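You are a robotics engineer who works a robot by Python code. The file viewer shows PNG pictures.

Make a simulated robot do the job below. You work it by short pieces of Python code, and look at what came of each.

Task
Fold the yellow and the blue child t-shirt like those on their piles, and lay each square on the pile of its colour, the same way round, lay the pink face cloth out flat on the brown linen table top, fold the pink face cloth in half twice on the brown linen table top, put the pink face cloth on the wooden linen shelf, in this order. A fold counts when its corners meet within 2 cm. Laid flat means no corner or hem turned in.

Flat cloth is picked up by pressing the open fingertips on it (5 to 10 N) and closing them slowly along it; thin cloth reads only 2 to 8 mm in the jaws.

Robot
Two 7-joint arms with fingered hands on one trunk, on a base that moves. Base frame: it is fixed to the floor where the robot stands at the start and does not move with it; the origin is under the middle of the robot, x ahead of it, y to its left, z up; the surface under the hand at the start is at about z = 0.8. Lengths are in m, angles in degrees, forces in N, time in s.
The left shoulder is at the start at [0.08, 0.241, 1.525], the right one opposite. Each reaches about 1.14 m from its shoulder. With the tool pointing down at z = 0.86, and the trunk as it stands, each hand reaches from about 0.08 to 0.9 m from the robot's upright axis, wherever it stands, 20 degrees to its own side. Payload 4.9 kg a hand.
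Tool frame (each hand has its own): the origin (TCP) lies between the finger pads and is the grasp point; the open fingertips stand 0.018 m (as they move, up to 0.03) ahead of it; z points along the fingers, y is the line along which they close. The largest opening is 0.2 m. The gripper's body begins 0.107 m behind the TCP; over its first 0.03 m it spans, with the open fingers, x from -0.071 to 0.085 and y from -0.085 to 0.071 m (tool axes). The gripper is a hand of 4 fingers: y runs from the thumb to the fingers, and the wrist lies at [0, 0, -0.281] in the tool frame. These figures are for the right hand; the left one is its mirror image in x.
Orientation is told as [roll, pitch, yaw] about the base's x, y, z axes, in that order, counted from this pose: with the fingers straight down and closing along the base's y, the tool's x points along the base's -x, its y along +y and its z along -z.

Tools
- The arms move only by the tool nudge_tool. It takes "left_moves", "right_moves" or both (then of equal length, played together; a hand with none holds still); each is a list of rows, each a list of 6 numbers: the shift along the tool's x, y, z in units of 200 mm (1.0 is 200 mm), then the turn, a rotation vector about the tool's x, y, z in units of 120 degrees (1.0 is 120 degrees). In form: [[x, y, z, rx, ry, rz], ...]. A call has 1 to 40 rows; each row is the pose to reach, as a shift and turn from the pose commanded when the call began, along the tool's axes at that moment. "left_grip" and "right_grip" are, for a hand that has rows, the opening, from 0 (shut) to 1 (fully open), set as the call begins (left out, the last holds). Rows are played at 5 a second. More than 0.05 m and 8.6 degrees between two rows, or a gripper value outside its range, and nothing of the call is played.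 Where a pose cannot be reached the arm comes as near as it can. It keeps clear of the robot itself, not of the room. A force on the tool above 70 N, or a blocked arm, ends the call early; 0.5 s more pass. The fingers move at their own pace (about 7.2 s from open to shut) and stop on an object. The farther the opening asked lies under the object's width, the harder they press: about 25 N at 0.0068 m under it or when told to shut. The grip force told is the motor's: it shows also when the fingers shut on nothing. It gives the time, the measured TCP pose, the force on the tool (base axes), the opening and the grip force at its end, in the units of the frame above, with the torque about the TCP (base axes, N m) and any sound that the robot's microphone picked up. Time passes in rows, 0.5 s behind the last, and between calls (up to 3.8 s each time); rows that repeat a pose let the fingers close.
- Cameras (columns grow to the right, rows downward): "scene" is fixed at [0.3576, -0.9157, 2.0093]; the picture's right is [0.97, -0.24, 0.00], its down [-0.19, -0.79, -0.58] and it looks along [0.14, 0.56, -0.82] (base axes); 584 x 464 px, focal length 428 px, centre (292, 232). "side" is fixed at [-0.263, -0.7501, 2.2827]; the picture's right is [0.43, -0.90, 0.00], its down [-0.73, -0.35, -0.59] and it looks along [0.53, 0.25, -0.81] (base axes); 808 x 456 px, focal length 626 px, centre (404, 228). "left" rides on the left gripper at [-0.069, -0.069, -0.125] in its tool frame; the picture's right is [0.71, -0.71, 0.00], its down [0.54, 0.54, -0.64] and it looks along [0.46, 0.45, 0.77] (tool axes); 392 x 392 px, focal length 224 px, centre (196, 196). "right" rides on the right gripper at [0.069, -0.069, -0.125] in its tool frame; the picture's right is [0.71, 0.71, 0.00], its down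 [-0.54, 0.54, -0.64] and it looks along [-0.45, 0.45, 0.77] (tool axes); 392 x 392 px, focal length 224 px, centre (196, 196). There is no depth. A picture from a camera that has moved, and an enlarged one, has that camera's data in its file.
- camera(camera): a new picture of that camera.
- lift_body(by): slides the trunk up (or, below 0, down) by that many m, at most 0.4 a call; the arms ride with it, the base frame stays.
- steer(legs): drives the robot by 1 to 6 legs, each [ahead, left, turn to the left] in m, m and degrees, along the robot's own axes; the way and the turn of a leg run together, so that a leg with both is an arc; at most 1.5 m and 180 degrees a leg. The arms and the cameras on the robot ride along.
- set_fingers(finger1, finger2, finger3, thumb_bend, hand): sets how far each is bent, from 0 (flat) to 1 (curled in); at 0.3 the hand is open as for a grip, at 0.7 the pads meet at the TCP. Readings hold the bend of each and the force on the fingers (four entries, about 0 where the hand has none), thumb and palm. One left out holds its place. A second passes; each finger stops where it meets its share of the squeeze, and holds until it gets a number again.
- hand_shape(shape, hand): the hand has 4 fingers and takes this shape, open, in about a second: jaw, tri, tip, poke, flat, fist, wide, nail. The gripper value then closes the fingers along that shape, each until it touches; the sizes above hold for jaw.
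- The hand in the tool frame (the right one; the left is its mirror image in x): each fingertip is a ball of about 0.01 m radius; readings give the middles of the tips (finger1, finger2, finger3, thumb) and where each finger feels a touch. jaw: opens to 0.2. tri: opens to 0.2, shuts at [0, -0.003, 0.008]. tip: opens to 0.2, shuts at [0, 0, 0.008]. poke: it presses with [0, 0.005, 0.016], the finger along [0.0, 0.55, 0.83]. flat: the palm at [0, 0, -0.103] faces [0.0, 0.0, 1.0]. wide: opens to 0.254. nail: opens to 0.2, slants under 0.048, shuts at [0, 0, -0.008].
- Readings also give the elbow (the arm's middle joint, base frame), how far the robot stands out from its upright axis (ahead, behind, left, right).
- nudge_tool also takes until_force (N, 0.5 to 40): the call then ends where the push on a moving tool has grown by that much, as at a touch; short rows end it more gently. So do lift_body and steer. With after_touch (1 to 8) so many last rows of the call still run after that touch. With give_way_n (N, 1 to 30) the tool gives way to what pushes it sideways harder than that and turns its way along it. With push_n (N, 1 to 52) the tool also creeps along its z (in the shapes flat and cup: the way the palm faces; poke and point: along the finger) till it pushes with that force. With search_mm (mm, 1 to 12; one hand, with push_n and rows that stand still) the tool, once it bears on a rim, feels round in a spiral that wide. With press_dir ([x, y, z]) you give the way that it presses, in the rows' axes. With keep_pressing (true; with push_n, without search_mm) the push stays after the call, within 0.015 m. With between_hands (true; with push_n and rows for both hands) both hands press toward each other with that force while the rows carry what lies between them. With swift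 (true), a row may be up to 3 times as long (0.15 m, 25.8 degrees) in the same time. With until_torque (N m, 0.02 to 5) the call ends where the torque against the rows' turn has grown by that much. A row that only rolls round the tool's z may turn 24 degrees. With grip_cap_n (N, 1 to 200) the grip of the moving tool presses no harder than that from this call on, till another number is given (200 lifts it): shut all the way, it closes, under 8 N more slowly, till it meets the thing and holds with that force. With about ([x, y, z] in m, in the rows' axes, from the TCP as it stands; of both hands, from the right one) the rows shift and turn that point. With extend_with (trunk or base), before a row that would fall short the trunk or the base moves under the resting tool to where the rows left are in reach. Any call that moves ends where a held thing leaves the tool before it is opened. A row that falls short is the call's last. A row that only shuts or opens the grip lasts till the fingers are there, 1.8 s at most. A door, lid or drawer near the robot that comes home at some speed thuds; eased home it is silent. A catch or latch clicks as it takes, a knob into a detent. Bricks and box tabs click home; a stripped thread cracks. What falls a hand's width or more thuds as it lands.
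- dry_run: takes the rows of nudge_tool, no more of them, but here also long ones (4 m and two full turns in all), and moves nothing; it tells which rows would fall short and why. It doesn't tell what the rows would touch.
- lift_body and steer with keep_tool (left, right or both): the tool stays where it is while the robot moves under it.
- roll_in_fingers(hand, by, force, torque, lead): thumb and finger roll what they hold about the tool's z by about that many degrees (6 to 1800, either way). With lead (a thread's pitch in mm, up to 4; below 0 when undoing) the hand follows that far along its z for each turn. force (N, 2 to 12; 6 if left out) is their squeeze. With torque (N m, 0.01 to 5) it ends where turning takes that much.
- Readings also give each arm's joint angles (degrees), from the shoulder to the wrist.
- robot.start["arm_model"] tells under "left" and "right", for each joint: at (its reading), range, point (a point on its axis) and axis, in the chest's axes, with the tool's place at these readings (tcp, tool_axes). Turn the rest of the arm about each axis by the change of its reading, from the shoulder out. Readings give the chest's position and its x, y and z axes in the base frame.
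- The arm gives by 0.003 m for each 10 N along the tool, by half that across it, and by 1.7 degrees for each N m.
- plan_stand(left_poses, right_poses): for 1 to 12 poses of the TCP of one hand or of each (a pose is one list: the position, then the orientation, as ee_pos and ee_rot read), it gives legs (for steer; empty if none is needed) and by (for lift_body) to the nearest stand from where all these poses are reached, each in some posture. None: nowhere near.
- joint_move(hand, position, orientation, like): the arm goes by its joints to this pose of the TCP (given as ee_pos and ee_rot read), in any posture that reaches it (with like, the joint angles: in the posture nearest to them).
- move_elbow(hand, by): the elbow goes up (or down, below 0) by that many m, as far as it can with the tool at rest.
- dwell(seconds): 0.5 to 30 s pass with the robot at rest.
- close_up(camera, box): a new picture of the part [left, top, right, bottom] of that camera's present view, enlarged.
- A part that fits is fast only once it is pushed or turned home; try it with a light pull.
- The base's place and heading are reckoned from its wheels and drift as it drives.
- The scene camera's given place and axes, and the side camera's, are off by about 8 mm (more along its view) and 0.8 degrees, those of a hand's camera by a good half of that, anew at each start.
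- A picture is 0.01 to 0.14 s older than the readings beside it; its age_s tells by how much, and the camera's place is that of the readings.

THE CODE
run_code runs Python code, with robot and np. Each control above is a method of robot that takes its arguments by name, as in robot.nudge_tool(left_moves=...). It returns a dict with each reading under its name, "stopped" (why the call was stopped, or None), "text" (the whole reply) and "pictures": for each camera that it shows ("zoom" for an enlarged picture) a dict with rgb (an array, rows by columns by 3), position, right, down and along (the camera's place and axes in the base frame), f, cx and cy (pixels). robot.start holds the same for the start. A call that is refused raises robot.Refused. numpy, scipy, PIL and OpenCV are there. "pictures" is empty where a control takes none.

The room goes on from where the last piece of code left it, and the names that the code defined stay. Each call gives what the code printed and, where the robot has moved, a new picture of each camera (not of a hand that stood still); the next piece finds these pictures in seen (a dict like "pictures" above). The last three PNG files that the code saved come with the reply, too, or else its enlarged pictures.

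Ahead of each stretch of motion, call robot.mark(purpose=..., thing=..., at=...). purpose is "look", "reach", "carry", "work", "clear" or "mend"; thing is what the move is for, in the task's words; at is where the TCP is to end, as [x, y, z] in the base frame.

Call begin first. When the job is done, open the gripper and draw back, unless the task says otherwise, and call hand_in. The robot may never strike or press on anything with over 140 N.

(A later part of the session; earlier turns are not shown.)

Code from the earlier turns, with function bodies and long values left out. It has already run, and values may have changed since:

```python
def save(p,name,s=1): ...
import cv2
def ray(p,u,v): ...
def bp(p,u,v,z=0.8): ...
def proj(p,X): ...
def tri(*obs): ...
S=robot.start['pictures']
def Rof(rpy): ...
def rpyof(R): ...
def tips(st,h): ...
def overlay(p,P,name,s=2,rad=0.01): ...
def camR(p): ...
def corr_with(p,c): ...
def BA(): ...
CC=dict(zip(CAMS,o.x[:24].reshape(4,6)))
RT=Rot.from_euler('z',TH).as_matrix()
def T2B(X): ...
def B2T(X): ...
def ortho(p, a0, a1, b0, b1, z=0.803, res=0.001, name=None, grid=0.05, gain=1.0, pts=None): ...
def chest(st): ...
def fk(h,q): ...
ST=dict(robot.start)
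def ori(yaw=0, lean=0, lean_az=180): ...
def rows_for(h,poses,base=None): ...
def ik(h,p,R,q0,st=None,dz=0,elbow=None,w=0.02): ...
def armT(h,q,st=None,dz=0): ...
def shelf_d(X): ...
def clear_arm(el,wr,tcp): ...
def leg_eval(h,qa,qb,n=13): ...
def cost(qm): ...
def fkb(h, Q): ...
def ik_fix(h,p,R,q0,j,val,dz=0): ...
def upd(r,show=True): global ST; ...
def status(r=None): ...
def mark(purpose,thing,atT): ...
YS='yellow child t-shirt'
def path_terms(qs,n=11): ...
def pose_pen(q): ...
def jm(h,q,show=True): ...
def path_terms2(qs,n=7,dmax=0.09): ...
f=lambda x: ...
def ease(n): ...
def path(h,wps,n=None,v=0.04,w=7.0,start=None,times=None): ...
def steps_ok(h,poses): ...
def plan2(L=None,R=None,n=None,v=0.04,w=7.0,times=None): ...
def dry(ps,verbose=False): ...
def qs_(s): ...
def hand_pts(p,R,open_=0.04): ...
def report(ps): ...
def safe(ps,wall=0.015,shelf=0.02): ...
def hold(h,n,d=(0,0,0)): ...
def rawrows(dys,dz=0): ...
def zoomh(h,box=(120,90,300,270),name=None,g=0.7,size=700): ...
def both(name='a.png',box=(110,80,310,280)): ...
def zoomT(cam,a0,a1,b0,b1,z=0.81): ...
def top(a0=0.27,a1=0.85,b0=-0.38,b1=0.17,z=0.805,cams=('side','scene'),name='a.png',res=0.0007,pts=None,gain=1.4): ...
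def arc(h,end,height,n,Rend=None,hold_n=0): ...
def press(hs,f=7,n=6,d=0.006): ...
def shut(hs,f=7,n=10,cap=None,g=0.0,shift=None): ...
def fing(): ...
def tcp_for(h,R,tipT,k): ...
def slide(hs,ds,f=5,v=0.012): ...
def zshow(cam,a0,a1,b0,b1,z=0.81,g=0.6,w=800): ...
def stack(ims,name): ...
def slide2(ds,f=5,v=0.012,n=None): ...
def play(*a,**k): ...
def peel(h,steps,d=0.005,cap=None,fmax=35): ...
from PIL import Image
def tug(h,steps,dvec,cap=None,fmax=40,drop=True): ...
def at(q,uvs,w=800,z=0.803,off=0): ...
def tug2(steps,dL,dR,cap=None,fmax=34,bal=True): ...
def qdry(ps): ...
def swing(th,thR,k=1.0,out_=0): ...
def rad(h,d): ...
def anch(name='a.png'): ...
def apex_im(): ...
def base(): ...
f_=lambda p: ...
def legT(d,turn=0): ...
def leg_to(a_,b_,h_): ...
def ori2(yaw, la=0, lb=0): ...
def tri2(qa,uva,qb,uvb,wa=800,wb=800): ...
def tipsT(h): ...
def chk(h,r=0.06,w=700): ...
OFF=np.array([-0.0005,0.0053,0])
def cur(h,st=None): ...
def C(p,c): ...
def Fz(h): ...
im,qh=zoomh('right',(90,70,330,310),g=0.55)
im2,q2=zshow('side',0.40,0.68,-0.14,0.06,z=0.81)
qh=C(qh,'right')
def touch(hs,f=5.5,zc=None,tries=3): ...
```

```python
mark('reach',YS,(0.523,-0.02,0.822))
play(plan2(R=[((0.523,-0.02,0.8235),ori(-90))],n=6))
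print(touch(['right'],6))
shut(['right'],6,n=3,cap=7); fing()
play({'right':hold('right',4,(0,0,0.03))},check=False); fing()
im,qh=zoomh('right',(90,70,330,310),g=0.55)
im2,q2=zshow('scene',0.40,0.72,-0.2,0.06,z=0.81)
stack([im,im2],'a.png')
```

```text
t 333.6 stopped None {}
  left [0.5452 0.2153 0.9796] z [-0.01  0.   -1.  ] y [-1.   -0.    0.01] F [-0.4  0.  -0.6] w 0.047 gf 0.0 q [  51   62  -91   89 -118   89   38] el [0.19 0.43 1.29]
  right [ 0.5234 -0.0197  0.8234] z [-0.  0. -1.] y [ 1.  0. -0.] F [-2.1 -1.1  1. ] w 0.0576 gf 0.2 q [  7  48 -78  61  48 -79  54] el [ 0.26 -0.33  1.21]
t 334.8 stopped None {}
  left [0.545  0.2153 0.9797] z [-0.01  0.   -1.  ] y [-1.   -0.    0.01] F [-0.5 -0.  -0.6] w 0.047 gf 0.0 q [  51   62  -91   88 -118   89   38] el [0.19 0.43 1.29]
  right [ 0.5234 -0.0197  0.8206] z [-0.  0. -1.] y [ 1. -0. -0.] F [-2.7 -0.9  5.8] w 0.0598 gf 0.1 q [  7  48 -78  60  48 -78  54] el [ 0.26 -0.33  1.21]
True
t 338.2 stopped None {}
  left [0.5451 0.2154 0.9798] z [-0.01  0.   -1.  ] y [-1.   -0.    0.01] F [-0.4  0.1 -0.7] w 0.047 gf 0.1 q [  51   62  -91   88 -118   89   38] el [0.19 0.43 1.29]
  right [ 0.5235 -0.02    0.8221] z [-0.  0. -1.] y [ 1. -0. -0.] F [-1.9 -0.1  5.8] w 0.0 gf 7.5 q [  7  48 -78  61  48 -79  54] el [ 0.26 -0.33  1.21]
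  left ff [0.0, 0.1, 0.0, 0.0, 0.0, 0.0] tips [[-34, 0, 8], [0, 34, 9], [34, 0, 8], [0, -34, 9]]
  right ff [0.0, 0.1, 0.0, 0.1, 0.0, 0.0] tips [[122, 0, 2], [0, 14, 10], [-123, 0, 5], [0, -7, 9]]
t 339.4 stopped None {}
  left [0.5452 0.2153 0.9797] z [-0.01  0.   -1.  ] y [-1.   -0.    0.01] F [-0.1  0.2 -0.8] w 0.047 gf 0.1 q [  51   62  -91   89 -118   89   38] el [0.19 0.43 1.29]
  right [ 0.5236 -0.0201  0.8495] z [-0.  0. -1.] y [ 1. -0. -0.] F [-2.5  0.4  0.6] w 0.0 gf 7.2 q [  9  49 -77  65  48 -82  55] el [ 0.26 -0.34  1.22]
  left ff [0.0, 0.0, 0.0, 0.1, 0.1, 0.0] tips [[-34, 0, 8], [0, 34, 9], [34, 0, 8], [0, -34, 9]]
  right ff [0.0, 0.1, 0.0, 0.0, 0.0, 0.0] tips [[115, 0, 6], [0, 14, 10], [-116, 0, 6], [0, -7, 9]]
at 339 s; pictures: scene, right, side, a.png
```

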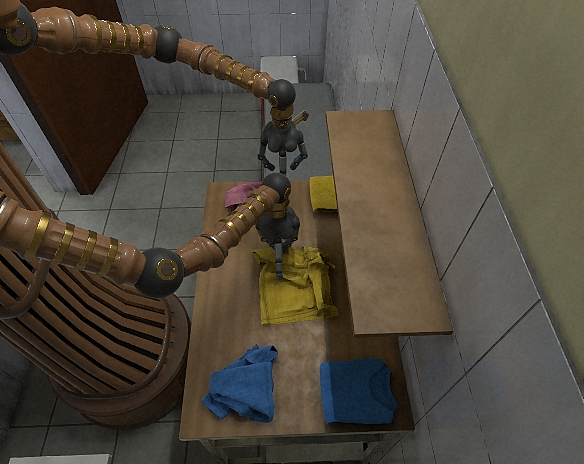

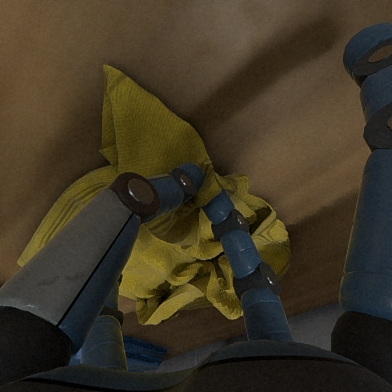

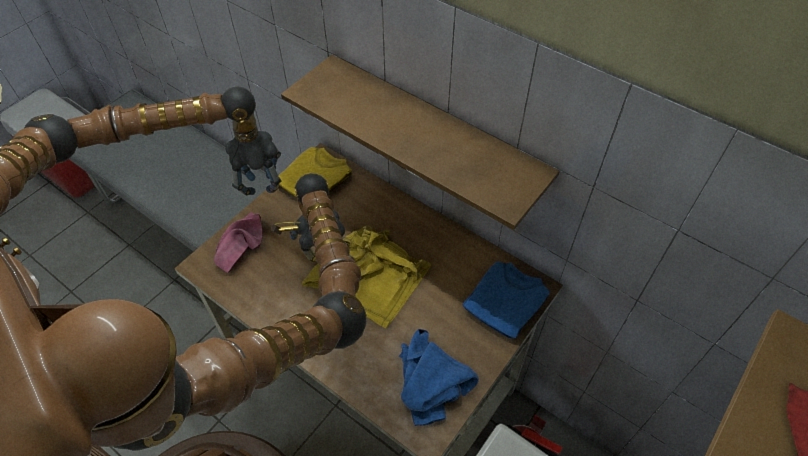

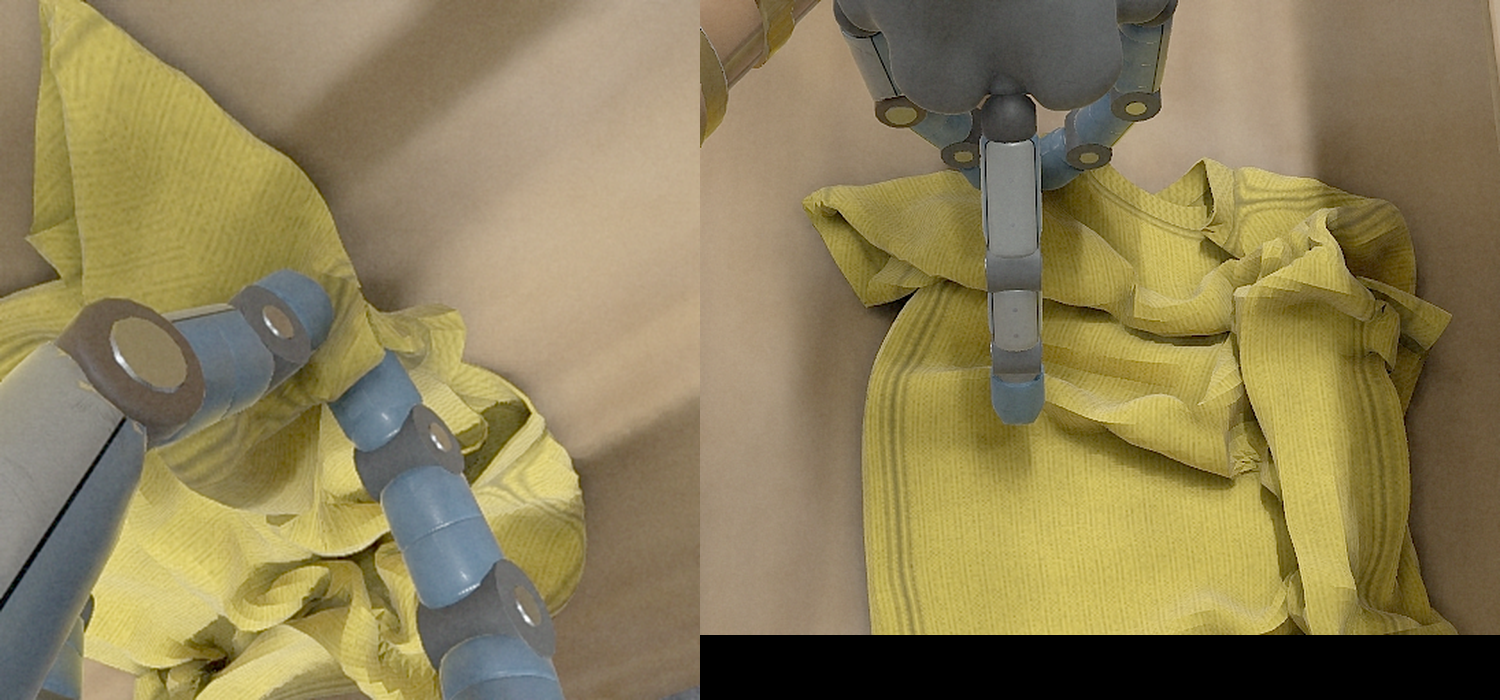

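```python
mark('mend',YS,(0.37,0.035,0.875))
upd(robot.hand_shape(shape='tip',hand='left'),False)
play(plan2(R=[((0.46,0.015,0.875),ori(-90)),((0.365,0.035,0.875),ori(-90))],L=[((0.56,0.17,0.965),ori(90)),((0.57,0.13,0.95),ori(90))],n=12),lg=0.29)
im,q=zshow('side',0.40,0.70,-0.16,0.08,z=0.81)
im2,q2=zshow('scene',0.40,0.70,-0.16,0.08,z=0.81)
stack([im,im2],'a.png')
```

```text
t 343.3 stopped None {}
  left [0.5698 0.1299 0.9498] z [ 0.  0. -1.] y [-1. -0.  0.] F [-0.1  1.  -0.9] w 0.0586 gf 0.0 q [  40   60  -90   82 -120   86   42] el [0.24 0.37 1.28]
  right [0.364  0.0344 0.8754] z [-0.   -0.01 -1.  ] y [ 1. -0. -0.] F [ 0.1 -2.  -0.2] w 0.0 gf 6.8 q [ 13  41 -85  90  40 -93  73] el [ 0.21 -0.36  1.17]
at 343 s; pictures: scene, right, left, side, a.png
```

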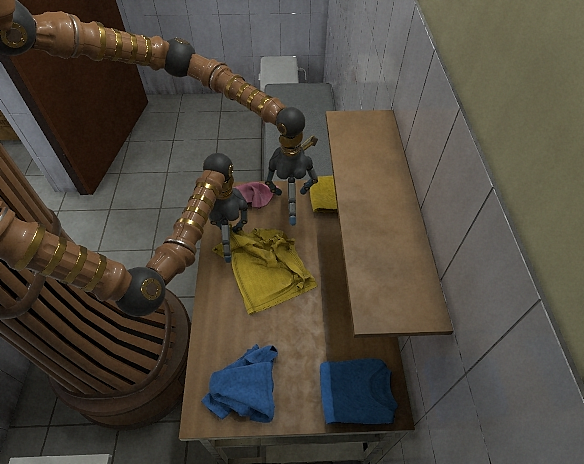

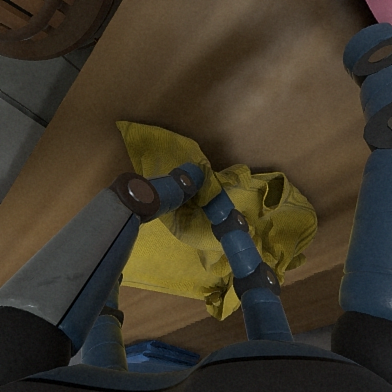

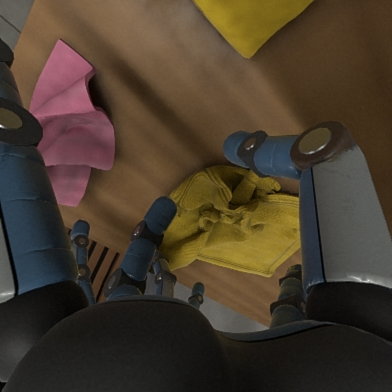

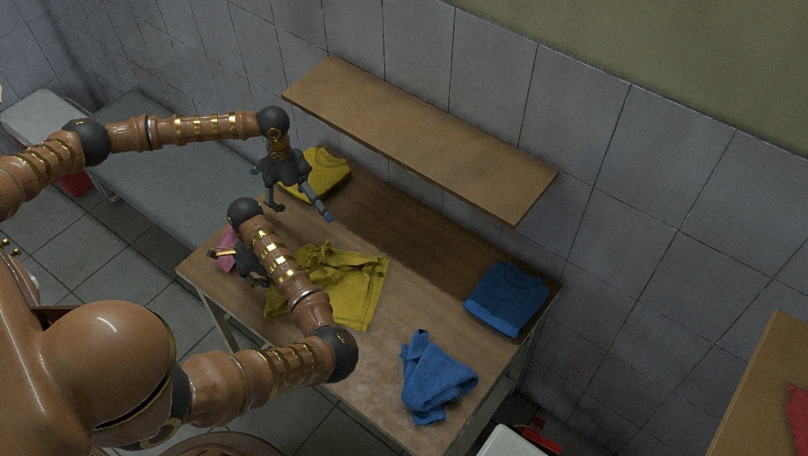

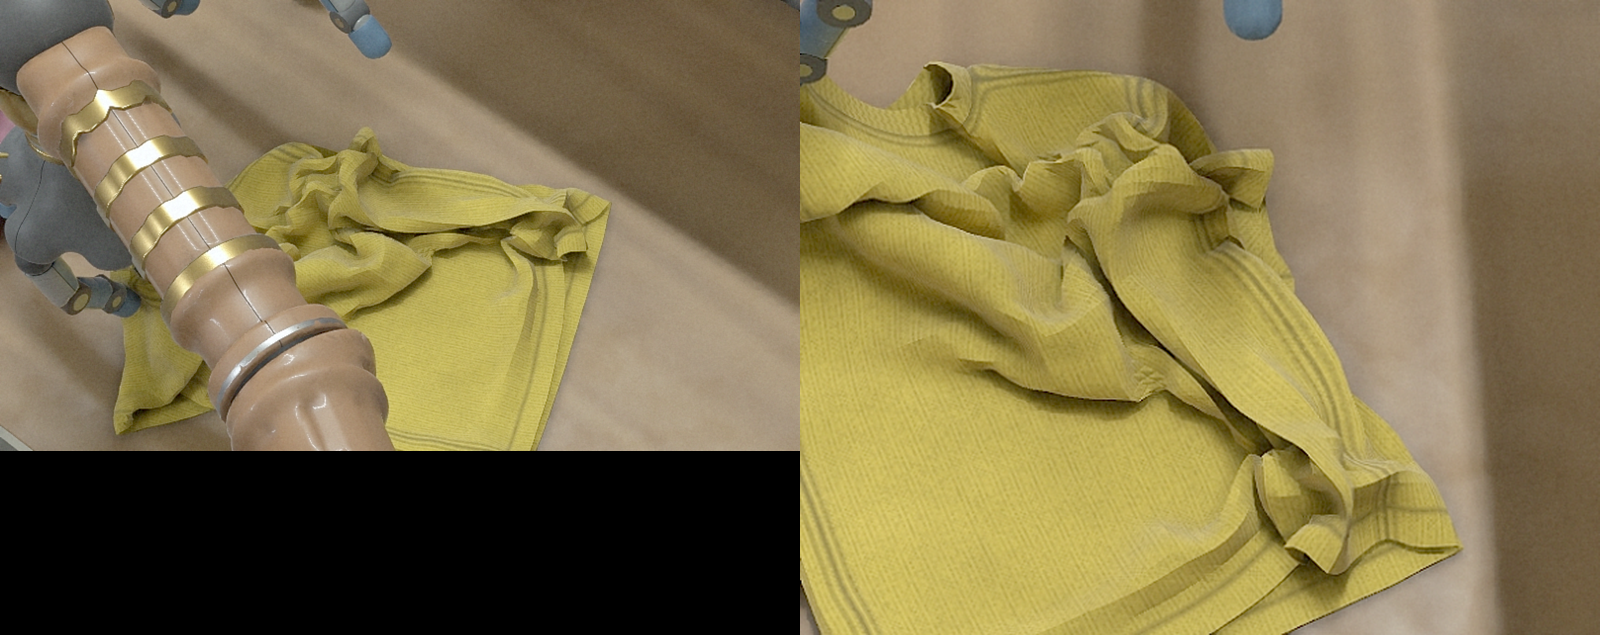

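```python
im,ql=zoomh('left',(150,140,290,280),size=800); ql=C(ql,'left')
print(at(q2,[(340,85),(165,85)],z=0.815))
Image.fromarray(im).save('a.png')
```

```text
[[0.5299 0.0663 0.815 ]
 [0.4581 0.0685 0.815 ]]
at 344 s; pictures: a.png
```

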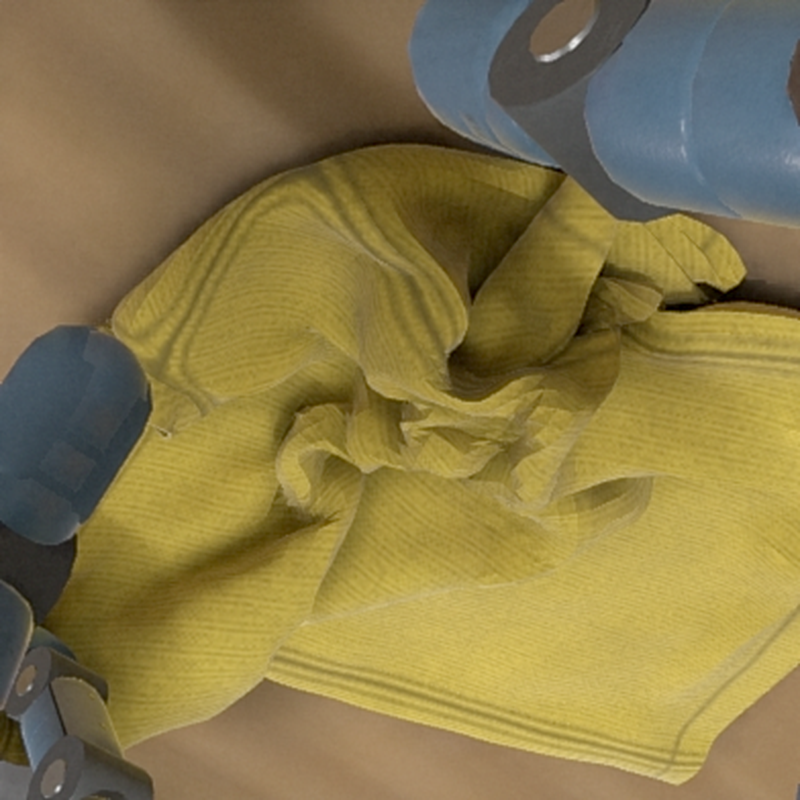

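```python
J,e=tri2(ql,(300,170),q2,(340,85)); N_,e2=tri2(ql,(150,325),q2,(165,85)); print(J,e,N_,e2)
print(at(ql,[(380,147),(460,150),(250,190)],z=0.812))
```

```text
[0.5271 0.0715 0.81  ] [0.003, 0.003] [0.46   0.0676 0.8141] [0.0023, 0.0023]
[[0.5433 0.064  0.812 ]
 [0.5566 0.0495 0.812 ]
 [0.5119 0.0777 0.812 ]]
at 344 s; pictures: none, as the robot has not moved
```

```python
mark('reach',YS,(0.516,0.054,0.822))
ps=plan2(L=[((0.522,0.06,0.885),ori(76)),((0.516,0.054,0.85),ori(74)),((0.516,0.054,0.8235),ori(74))],
         R=[((0.36,0.035,0.875),ori2(-90,-18,0)),((0.36,0.035,0.875),ori2(-90,-22,0)),((0.36,0.035,0.875),ori2(-90,-22,0))],n=12)
play(safe(ps),lg=0.265,grip_cap_n=7)
print(touch(['left'],6))
im,_=zoomh('left',(90,70,330,310))
shut(['left'],6,n=2,cap=7); fing()
play({'left':hold('left',4,(0,0,0.035))},check=False)
im2,_=zoomh('left',(90,70,330,310))
stack([im,im2],'a.png')
```

```text
left 12 rows; wall gap 0.222 shelf gap 0.070 zmin 0.806
right 12 rows; wall gap 0.436 shelf gap 0.274 zmin 0.840
t 347.0 stopped None {}
  left [0.5156 0.0544 0.8234] z [ 0. -0. -1.] y [-0.96  0.28 -0.  ] F [-0.5  0.9 -0.4] w 0.0523 gf 0.0 q [  36   53  -98   77 -126   76   33] el [0.23 0.32 1.23]
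  right [0.3604 0.0352 0.8754] z [ 0.38  0.01 -0.93] y [ 0.93 -0.    0.38] F [-0.6 -1.7 -0.2] w 0.0 gf 6.8 q [ 19  39 -99 101  16 -90  84] el [ 0.19 -0.38  1.15]
t 348.3 stopped None {}
  left [0.516  0.0543 0.8199] z [ 0. -0. -1.] y [-0.96  0.28 -0.  ] F [-0.4  0.9  5. ] w 0.0544 gf 0.0 q [  35   53  -98   77 -126   75   32] el [0.23 0.32 1.23]
  right [0.3604 0.0351 0.8753] z [ 0.38  0.   -0.93] y [0.93 0.   0.38] F [-0.5 -1.6 -0.2] w 0.0 gf 7.1 q [ 19  39 -99 101  16 -90  84] el [ 0.19 -0.38  1.15]
True
t 351.4 stopped None {}
  left [0.5162 0.054  0.8212] z [ 0. -0. -1.] y [-0.96  0.28 -0.  ] F [-0.4  0.   4.8] w 0.0 gf 7.0 q [  35   53  -98   77 -126   75   32] el [0.23 0.32 1.23]
  right [0.3606 0.035  0.8753] z [ 0.38  0.   -0.93] y [0.93 0.   0.38] F [-0.3 -1.5 -0.4] w 0.0 gf 6.7 q [ 19  39 -99 101  16 -90  84] el [ 0.19 -0.38  1.15]
  left ff [0.0, 0.0, 0.0, 0.1, 0.0, 0.1] tips [[-130, 0, -2], [0, 16, 9], [131, 0, -1], [0, -6, 9]]
  right ff [0.0, 0.0, 0.1, 0.1, 0.0, 0.0] tips [[115, 0, 6], [0, 14, 10], [-114, 0, 7], [0, -7, 9]]
t 352.6 stopped None {}
  left [0.5159 0.0546 0.8541] z [ 0.01 -0.   -1.  ] y [-0.96  0.28 -0.01] F [-1.2  1.2 -1.6] w 0.0 gf 7.5 q [  37   55  -98   81 -125   78   34] el [0.23 0.33 1.24]
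  right [0.3605 0.0352 0.8754] z [ 0.38  0.   -0.93] y [0.93 0.   0.38] F [-0.5 -1.6 -0.3] w 0.0 gf 7.2 q [ 19  39 -99 101  16 -90  84] el [ 0.19 -0.38  1.15]
at 353 s; pictures: scene, right, left, side, a.png
```

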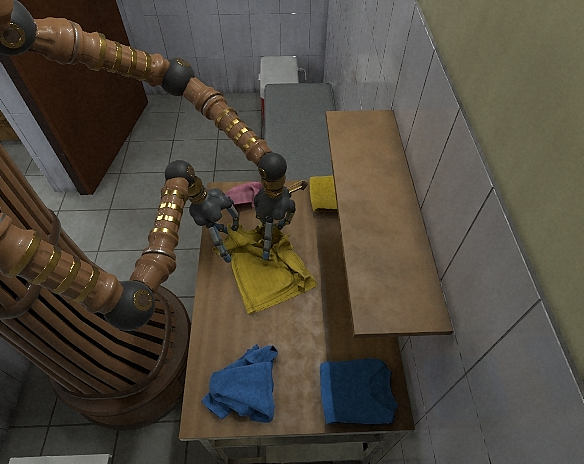

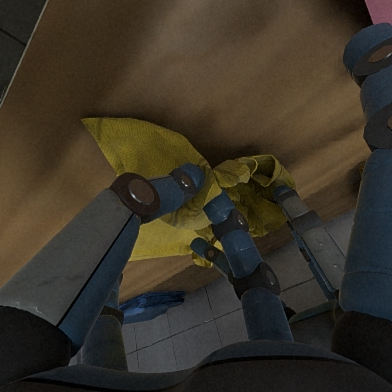

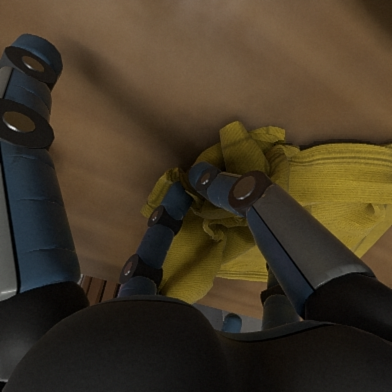

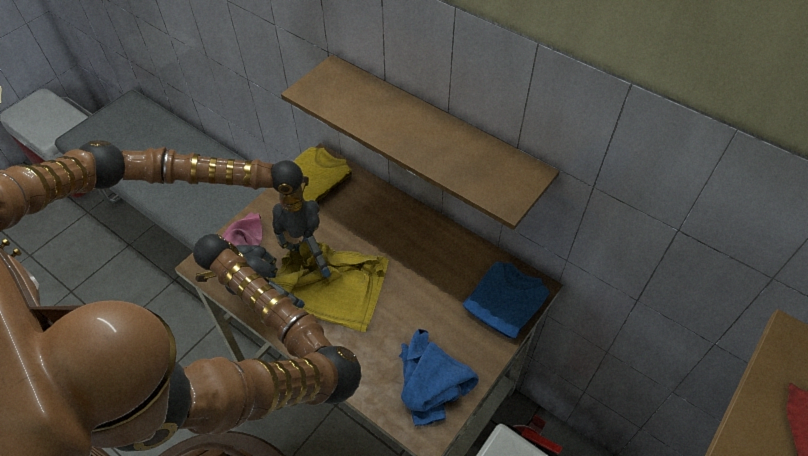

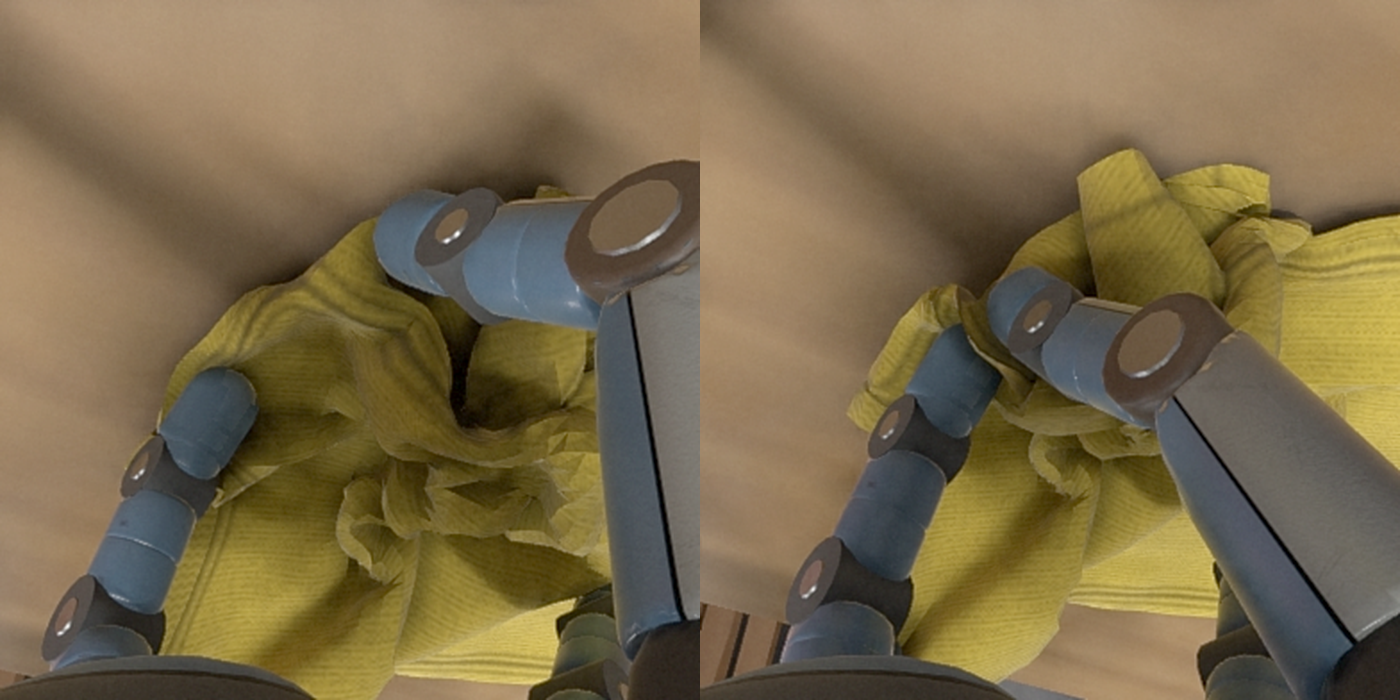

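```python
mark('mend',YS,(0.54,-0.2,1.24))
ps=plan2(L=[((0.535,0.02,0.97),ori(85)),((0.54,-0.10,1.13),ori(90)),((0.54,-0.17,1.25),ori(90))],
         R=[((0.35,0.015,0.975),ori2(-90,-18,0)),((0.345,-0.10,1.13),ori2(-90,-14,0)),((0.345,-0.17,1.25),ori2(-90,-12,0))],n=18)
play(safe(ps))
def hangview(a0,a1,b0,b1,z0,z1,cam,w=800,g=0.6):
    p=C(S[cam],cam); uv=proj(p,T2B([[a,b,z] for a in(a0,a1) for b in(b0,b1) for z in(z0,z1)])); H,W=p['rgb'].shape[:2]
    box=[int(max(0,uv[:,0].min())),int(max(0,uv[:,1].min())),int(min(W,uv[:,0].max())),int(min(H,uv[:,1].max()))]
    q=C(robot.close_up(camera=cam,box=box)['pictures']['zoom'],cam); im=np.clip(255*(q['rgb']/255.)**g,0,255).astype(np.uint8)
    return np.array(Image.fromarray(im).resize((w,int(w*im.shape[0]/im.shape[1])),Image.LANCZOS)),q
im,q=hangview(0.25,0.63,-0.22,-0.12,0.8,1.27,'side'); im2,q2=hangview(0.25,0.63,-0.22,-0.12,0.8,1.27,'scene')
stack([im,im2],'a.png')
```

```text
left 18 rows; wall gap 0.245 shelf gap 0.050 zmin 0.851
right 18 rows; wall gap 0.461 shelf gap 0.277 zmin 0.855
t 357.4 stopped None {}
  left [ 0.5404 -0.1712  1.2494] z [-0.01  0.   -1.  ] y [-1.    0.01  0.01] F [-1.7  1.1  1.1] w 0.0 gf 7.4 q [ 11  84 -79  83 -98 100  70] el [0.36 0.19 1.47]
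  right [ 0.3446 -0.1692  1.2497] z [ 0.21 -0.   -0.98] y [ 0.98 -0.    0.21] F [ 0.8 -0.9 -1.6] w 0.0 gf 7.0 q [ 40  87 -85 136  79 -97  95] el [ 0.29 -0.59  1.48]
at 357 s; pictures: scene, right, left, side, a.png
```

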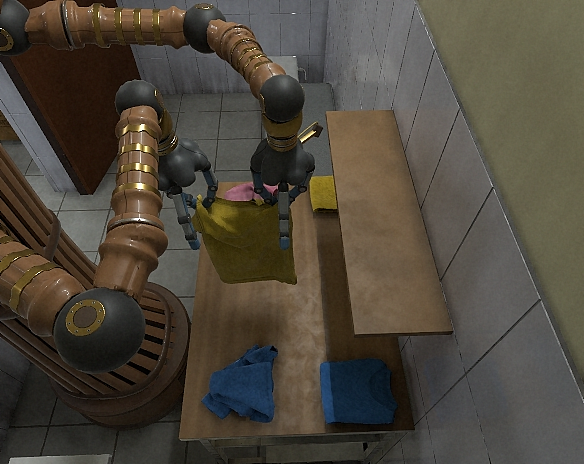

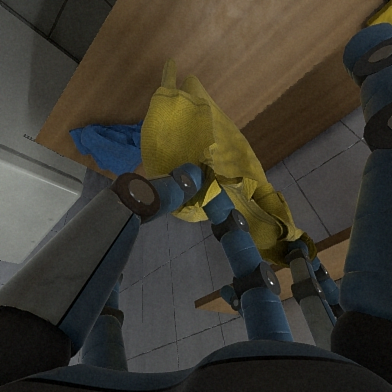

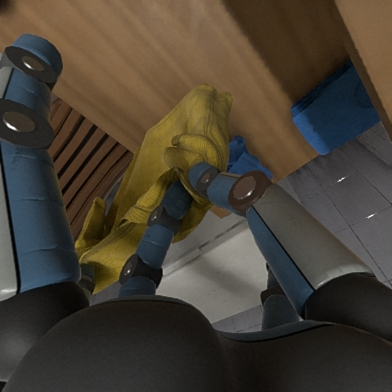

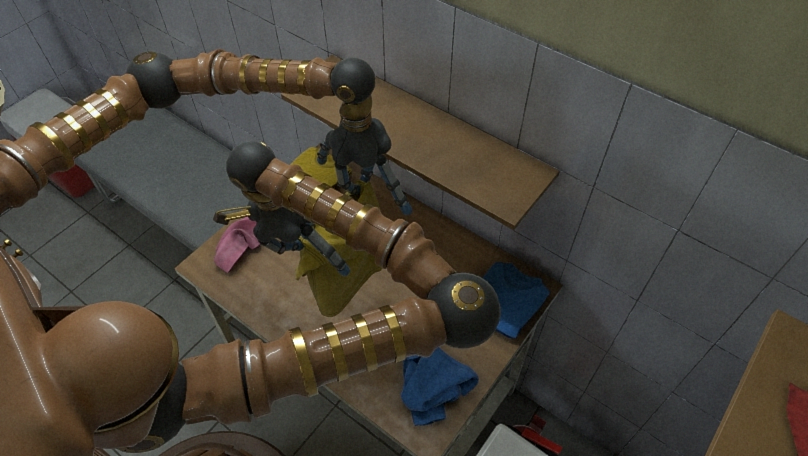

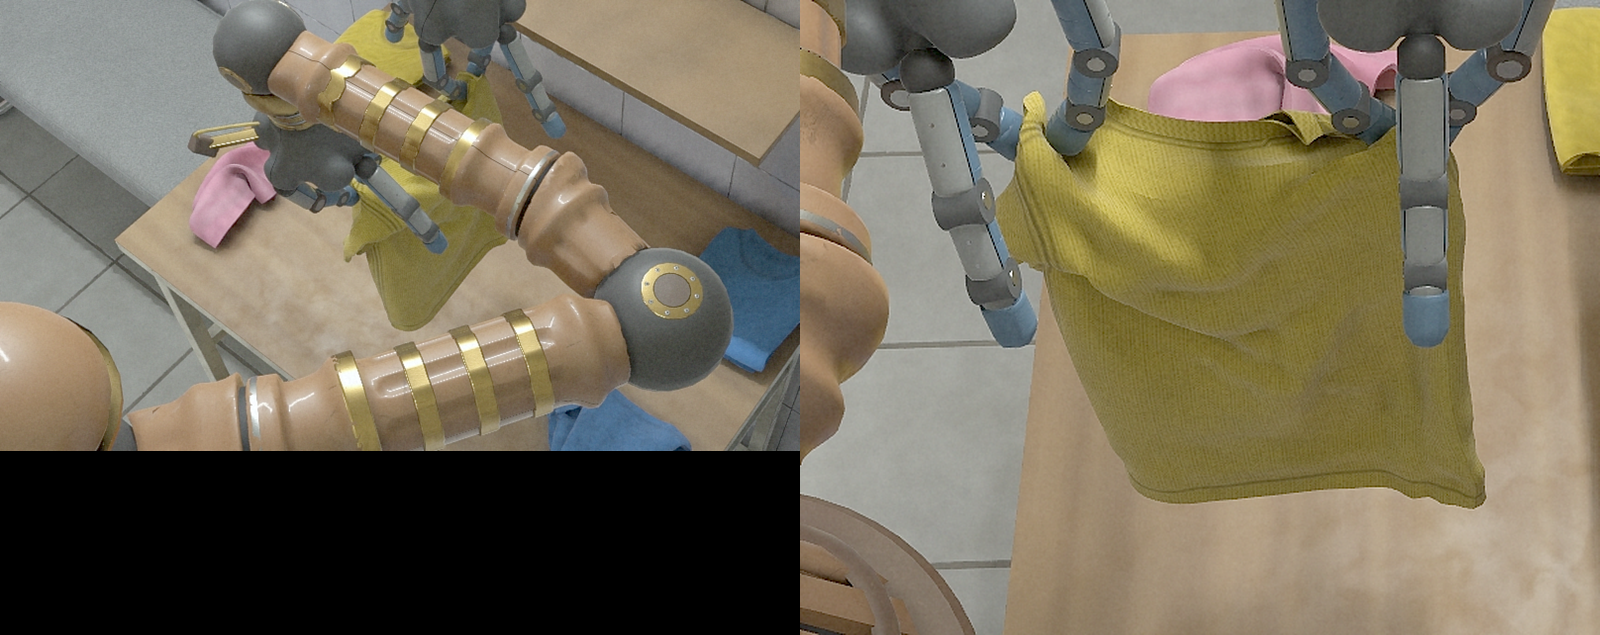

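```python
im,_=zoomh('left',(60,70,290,300),g=0.6); im2,_=zoomh('right',(110,40,340,270),g=0.55)
stack([im,im2],'a.png')
```

```text
at 358 s; pictures: a.png
```

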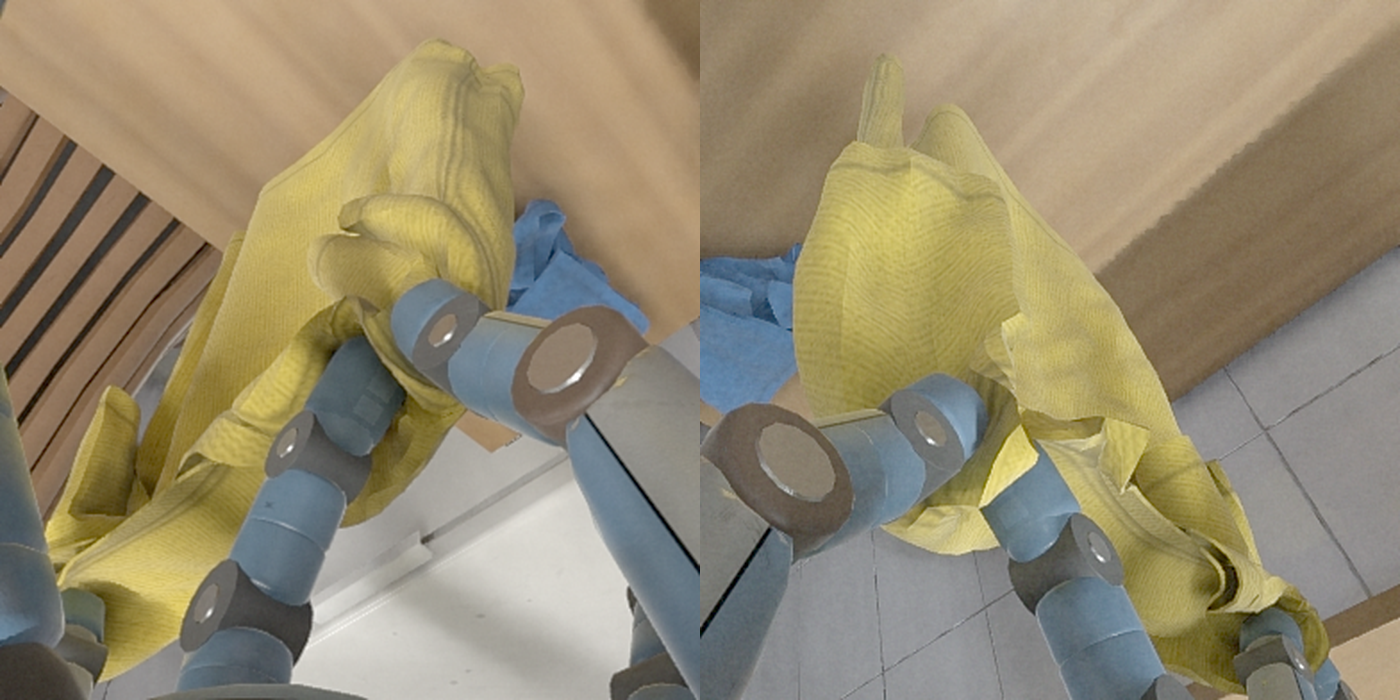

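```python
mark('mend',YS,(0.588,0.085,0.85))
Lw=[((0.555,-0.28,1.245),ori2(60,-10,0)),((0.57,-0.25,1.18),ori2(50,-16,0)),((0.585,-0.10,1.02),ori2(50,-16,4)),((0.59,0.01,0.90),ori2(52,-14,6)),((0.59,0.08,0.868),ori2(55,-10,6))]
Rw=[((0.358,-0.28,1.245),ori2(-80,-15,0)),((0.372,-0.25,1.18),ori2(-76,-18,0)),((0.387,-0.10,1.02),ori2(-76,-18,4)),((0.39,0.01,0.90),ori2(-76,-16,4)),((0.39,0.07,0.872),ori2(-76,-13,0))]
ps=plan2(L=Lw,R=Rw,n=30)
play(safe(ps))
im,q=zshow('side',0.25,0.75,-0.33,0.17,z=0.81)
im2,q2=zshow('scene',0.25,0.75,-0.33,0.17,z=0.81,w=700)
stack([im,im2],'a.png')
```

```text
left 30 rows; wall gap 0.188 shelf gap 0.008 zmin 0.840
Traceback (most recent call last):
  File "code130", line 6, in <module>
    play(safe(ps))
         ~~~~^^^^
  File "code45", line 6, in safe
    assert w>wall and s>shelf
           ^^^^^^^^^^^^^^^^^^
AssertionError
at 358 s; pictures: none, as the robot has not moved
```

```python
def hand_balls(h,p,R,shape=None,op=None):
    shape=shape or ST[h+'_shape']; op=ST[h+'_gripper_width'] if op is None else op
    y=op/2+0.01; s=1 if h=='right' else -1; B=[]
    def finger(u,y):
        kn=0.062+0.45*max(y-0.01,0)
        for r_,z_,rad in((y,0.008,0.010),(0.5*(y+kn)+0.004,-0.012,0.013),(kn+0.004,-0.045,0.014),(0.5*(kn+0.062),-0.085,0.013),(0.062,-0.135,0.024)):
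            B.append((u[0]*r_,u[1]*r_,z_ if y<0.125 or z_<-0.03 else z_-0.014,rad))
    finger((0,1),y); finger((0,-1),y)
    for sx in(1,-1): finger((sx,0),0.146 if shape in('tip','nail') else max(y,0.016))
    B+=[(s*0.073,-0.073,-0.135,0.02),(s*0.04,-0.04,-0.175,0.012),(0,0,-0.15,0.06),(0,0,-0.21,0.042),(0,0,-0.281,0.046)]
    B=np.array(B); return p+B[:,:3]@R.T,B[:,3]
def safe(ps,wall=0.012,shelf=0.015,hh=0.004,op=None,show=True):
    Bs={}
    for h,poses in ps.items():
        X=[hand_balls(h,p,R,op=op) for p,R in poses]; P=np.array([x[0] for x in X]); r=X[0][1]; Bs[h]=(P,r)
        w=(0.873-P[...,0]-r).min(); s=(shelf_d(P.reshape(-1,3)).reshape(P.shape[:2])-r).min()
        if show: print(h,len(poses),'rows; wall gap %.3f shelf gap %.3f zmin %.3f'%(w,s,(P[...,2]-r).min()))
        assert w>wall and s>shelf
    for h in('left','right'):
        if h not in Bs:
            P,r=hand_balls(h,*cur(h)); Bs[h]=(P[None],r)
    (Pl,rl),(Pr,rr)=Bs['left'],Bs['right']
    d=(np.linalg.norm(Pl[:,:,None]-Pr[:,None],axis=-1)-rl[:,None]-rr[None]).min()
    if show: print('hand-hand gap %.3f'%d)
    assert d>hh
    return ps
Lw=[((0.55,-0.28,1.245),ori2(60,-10,0)),((0.56,-0.25,1.18),ori2(50,-17,0)),((0.575,-0.10,1.02),ori2(50,-17,4)),((0.588,0.01,0.90),ori2(52,-14,6)),((0.59,0.08,0.868),ori2(55,-10,6))]
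Rw=[((0.353,-0.28,1.245),ori2(-80,-15,0)),((0.362,-0.25,1.18),ori2(-76,-19,0)),((0.377,-0.10,1.02),ori2(-76,-19,4)),((0.388,0.01,0.90),ori2(-76,-16,4)),((0.39,0.07,0.875),ori2(-76,-13,0))]
ps=plan2(L=Lw,R=Rw,n=30)
play(safe(ps))
im,q=zshow('side',0.25,0.75,-0.33,0.17,z=0.81)
im2,q2=zshow('scene',0.25,0.75,-0.33,0.17,z=0.81,w=700)
stack([im,im2],'a.png')
```

```text
left 30 rows; wall gap 0.186 shelf gap 0.015 zmin 0.848
right 30 rows; wall gap 0.417 shelf gap 0.248 zmin 0.855
hand-hand gap 0.048
t 364.5 stopped None {}
  left [0.5886 0.0828 0.8681] z [ 0.18 -0.11 -0.98] y [-0.8   0.56 -0.21] F [-2.1 -0.   0.3] w 0.0 gf 7.1 q [  38   65 -107   79 -118   58   16] el [0.25 0.37 1.3 ]
  right [0.3897 0.0714 0.874 ] z [ 0.23 -0.01 -0.97] y [0.94 0.24 0.22] F [ 0.7 -1.2 -0.2] w 0.0 gf 7.0 q [   6   58 -104   90   44  -79   80] el [ 0.29 -0.33  1.26]
at 365 s; pictures: scene, right, left, side, a.png
```

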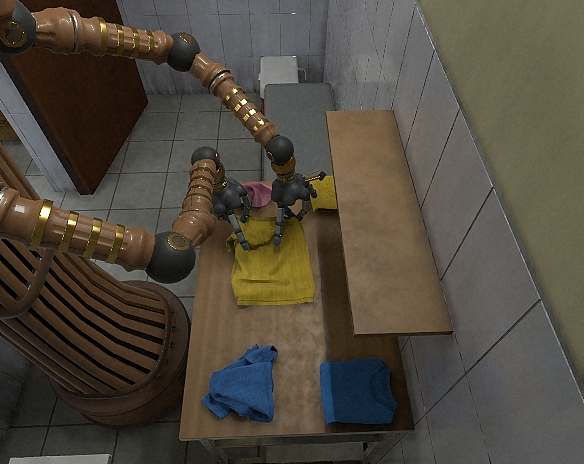

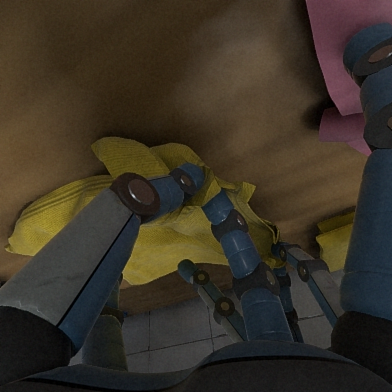

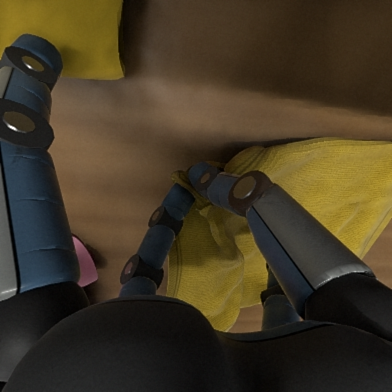

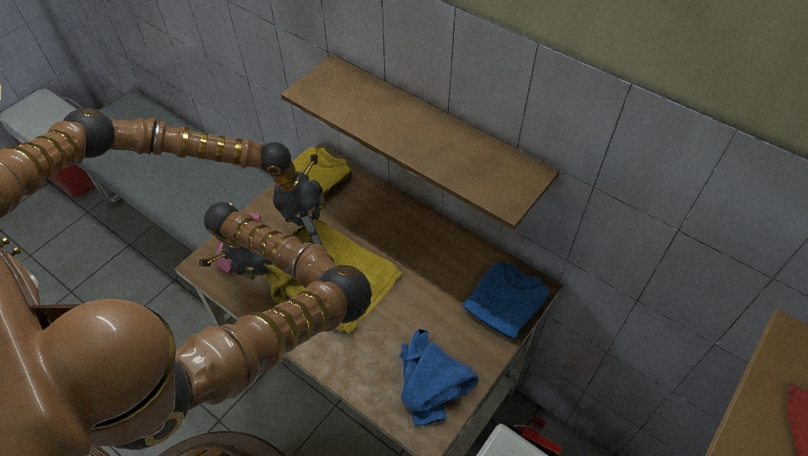

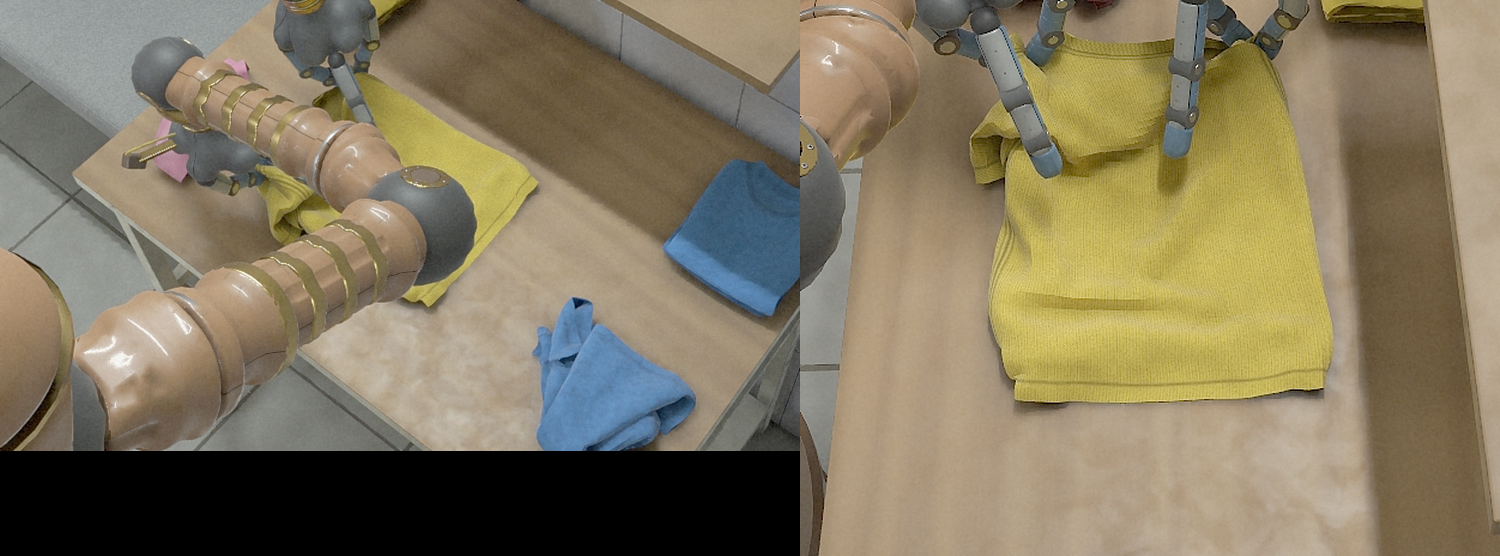

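```python
im2,q2=zshow('scene',0.35,0.66,-0.24,-0.08,z=0.81,w=1100)
Image.fromarray(im2).save('a.png')
qs=top(0.27,0.72,-0.30,0.14,res=0.0006,cams=('scene',),name='b.png')
im,_=zoomh('right',(0,110,300,310),g=0.55,size=1000); Image.fromarray(im).save('c.png')
```

```text
at 365 s; pictures: a.png, b.png, c.png
```

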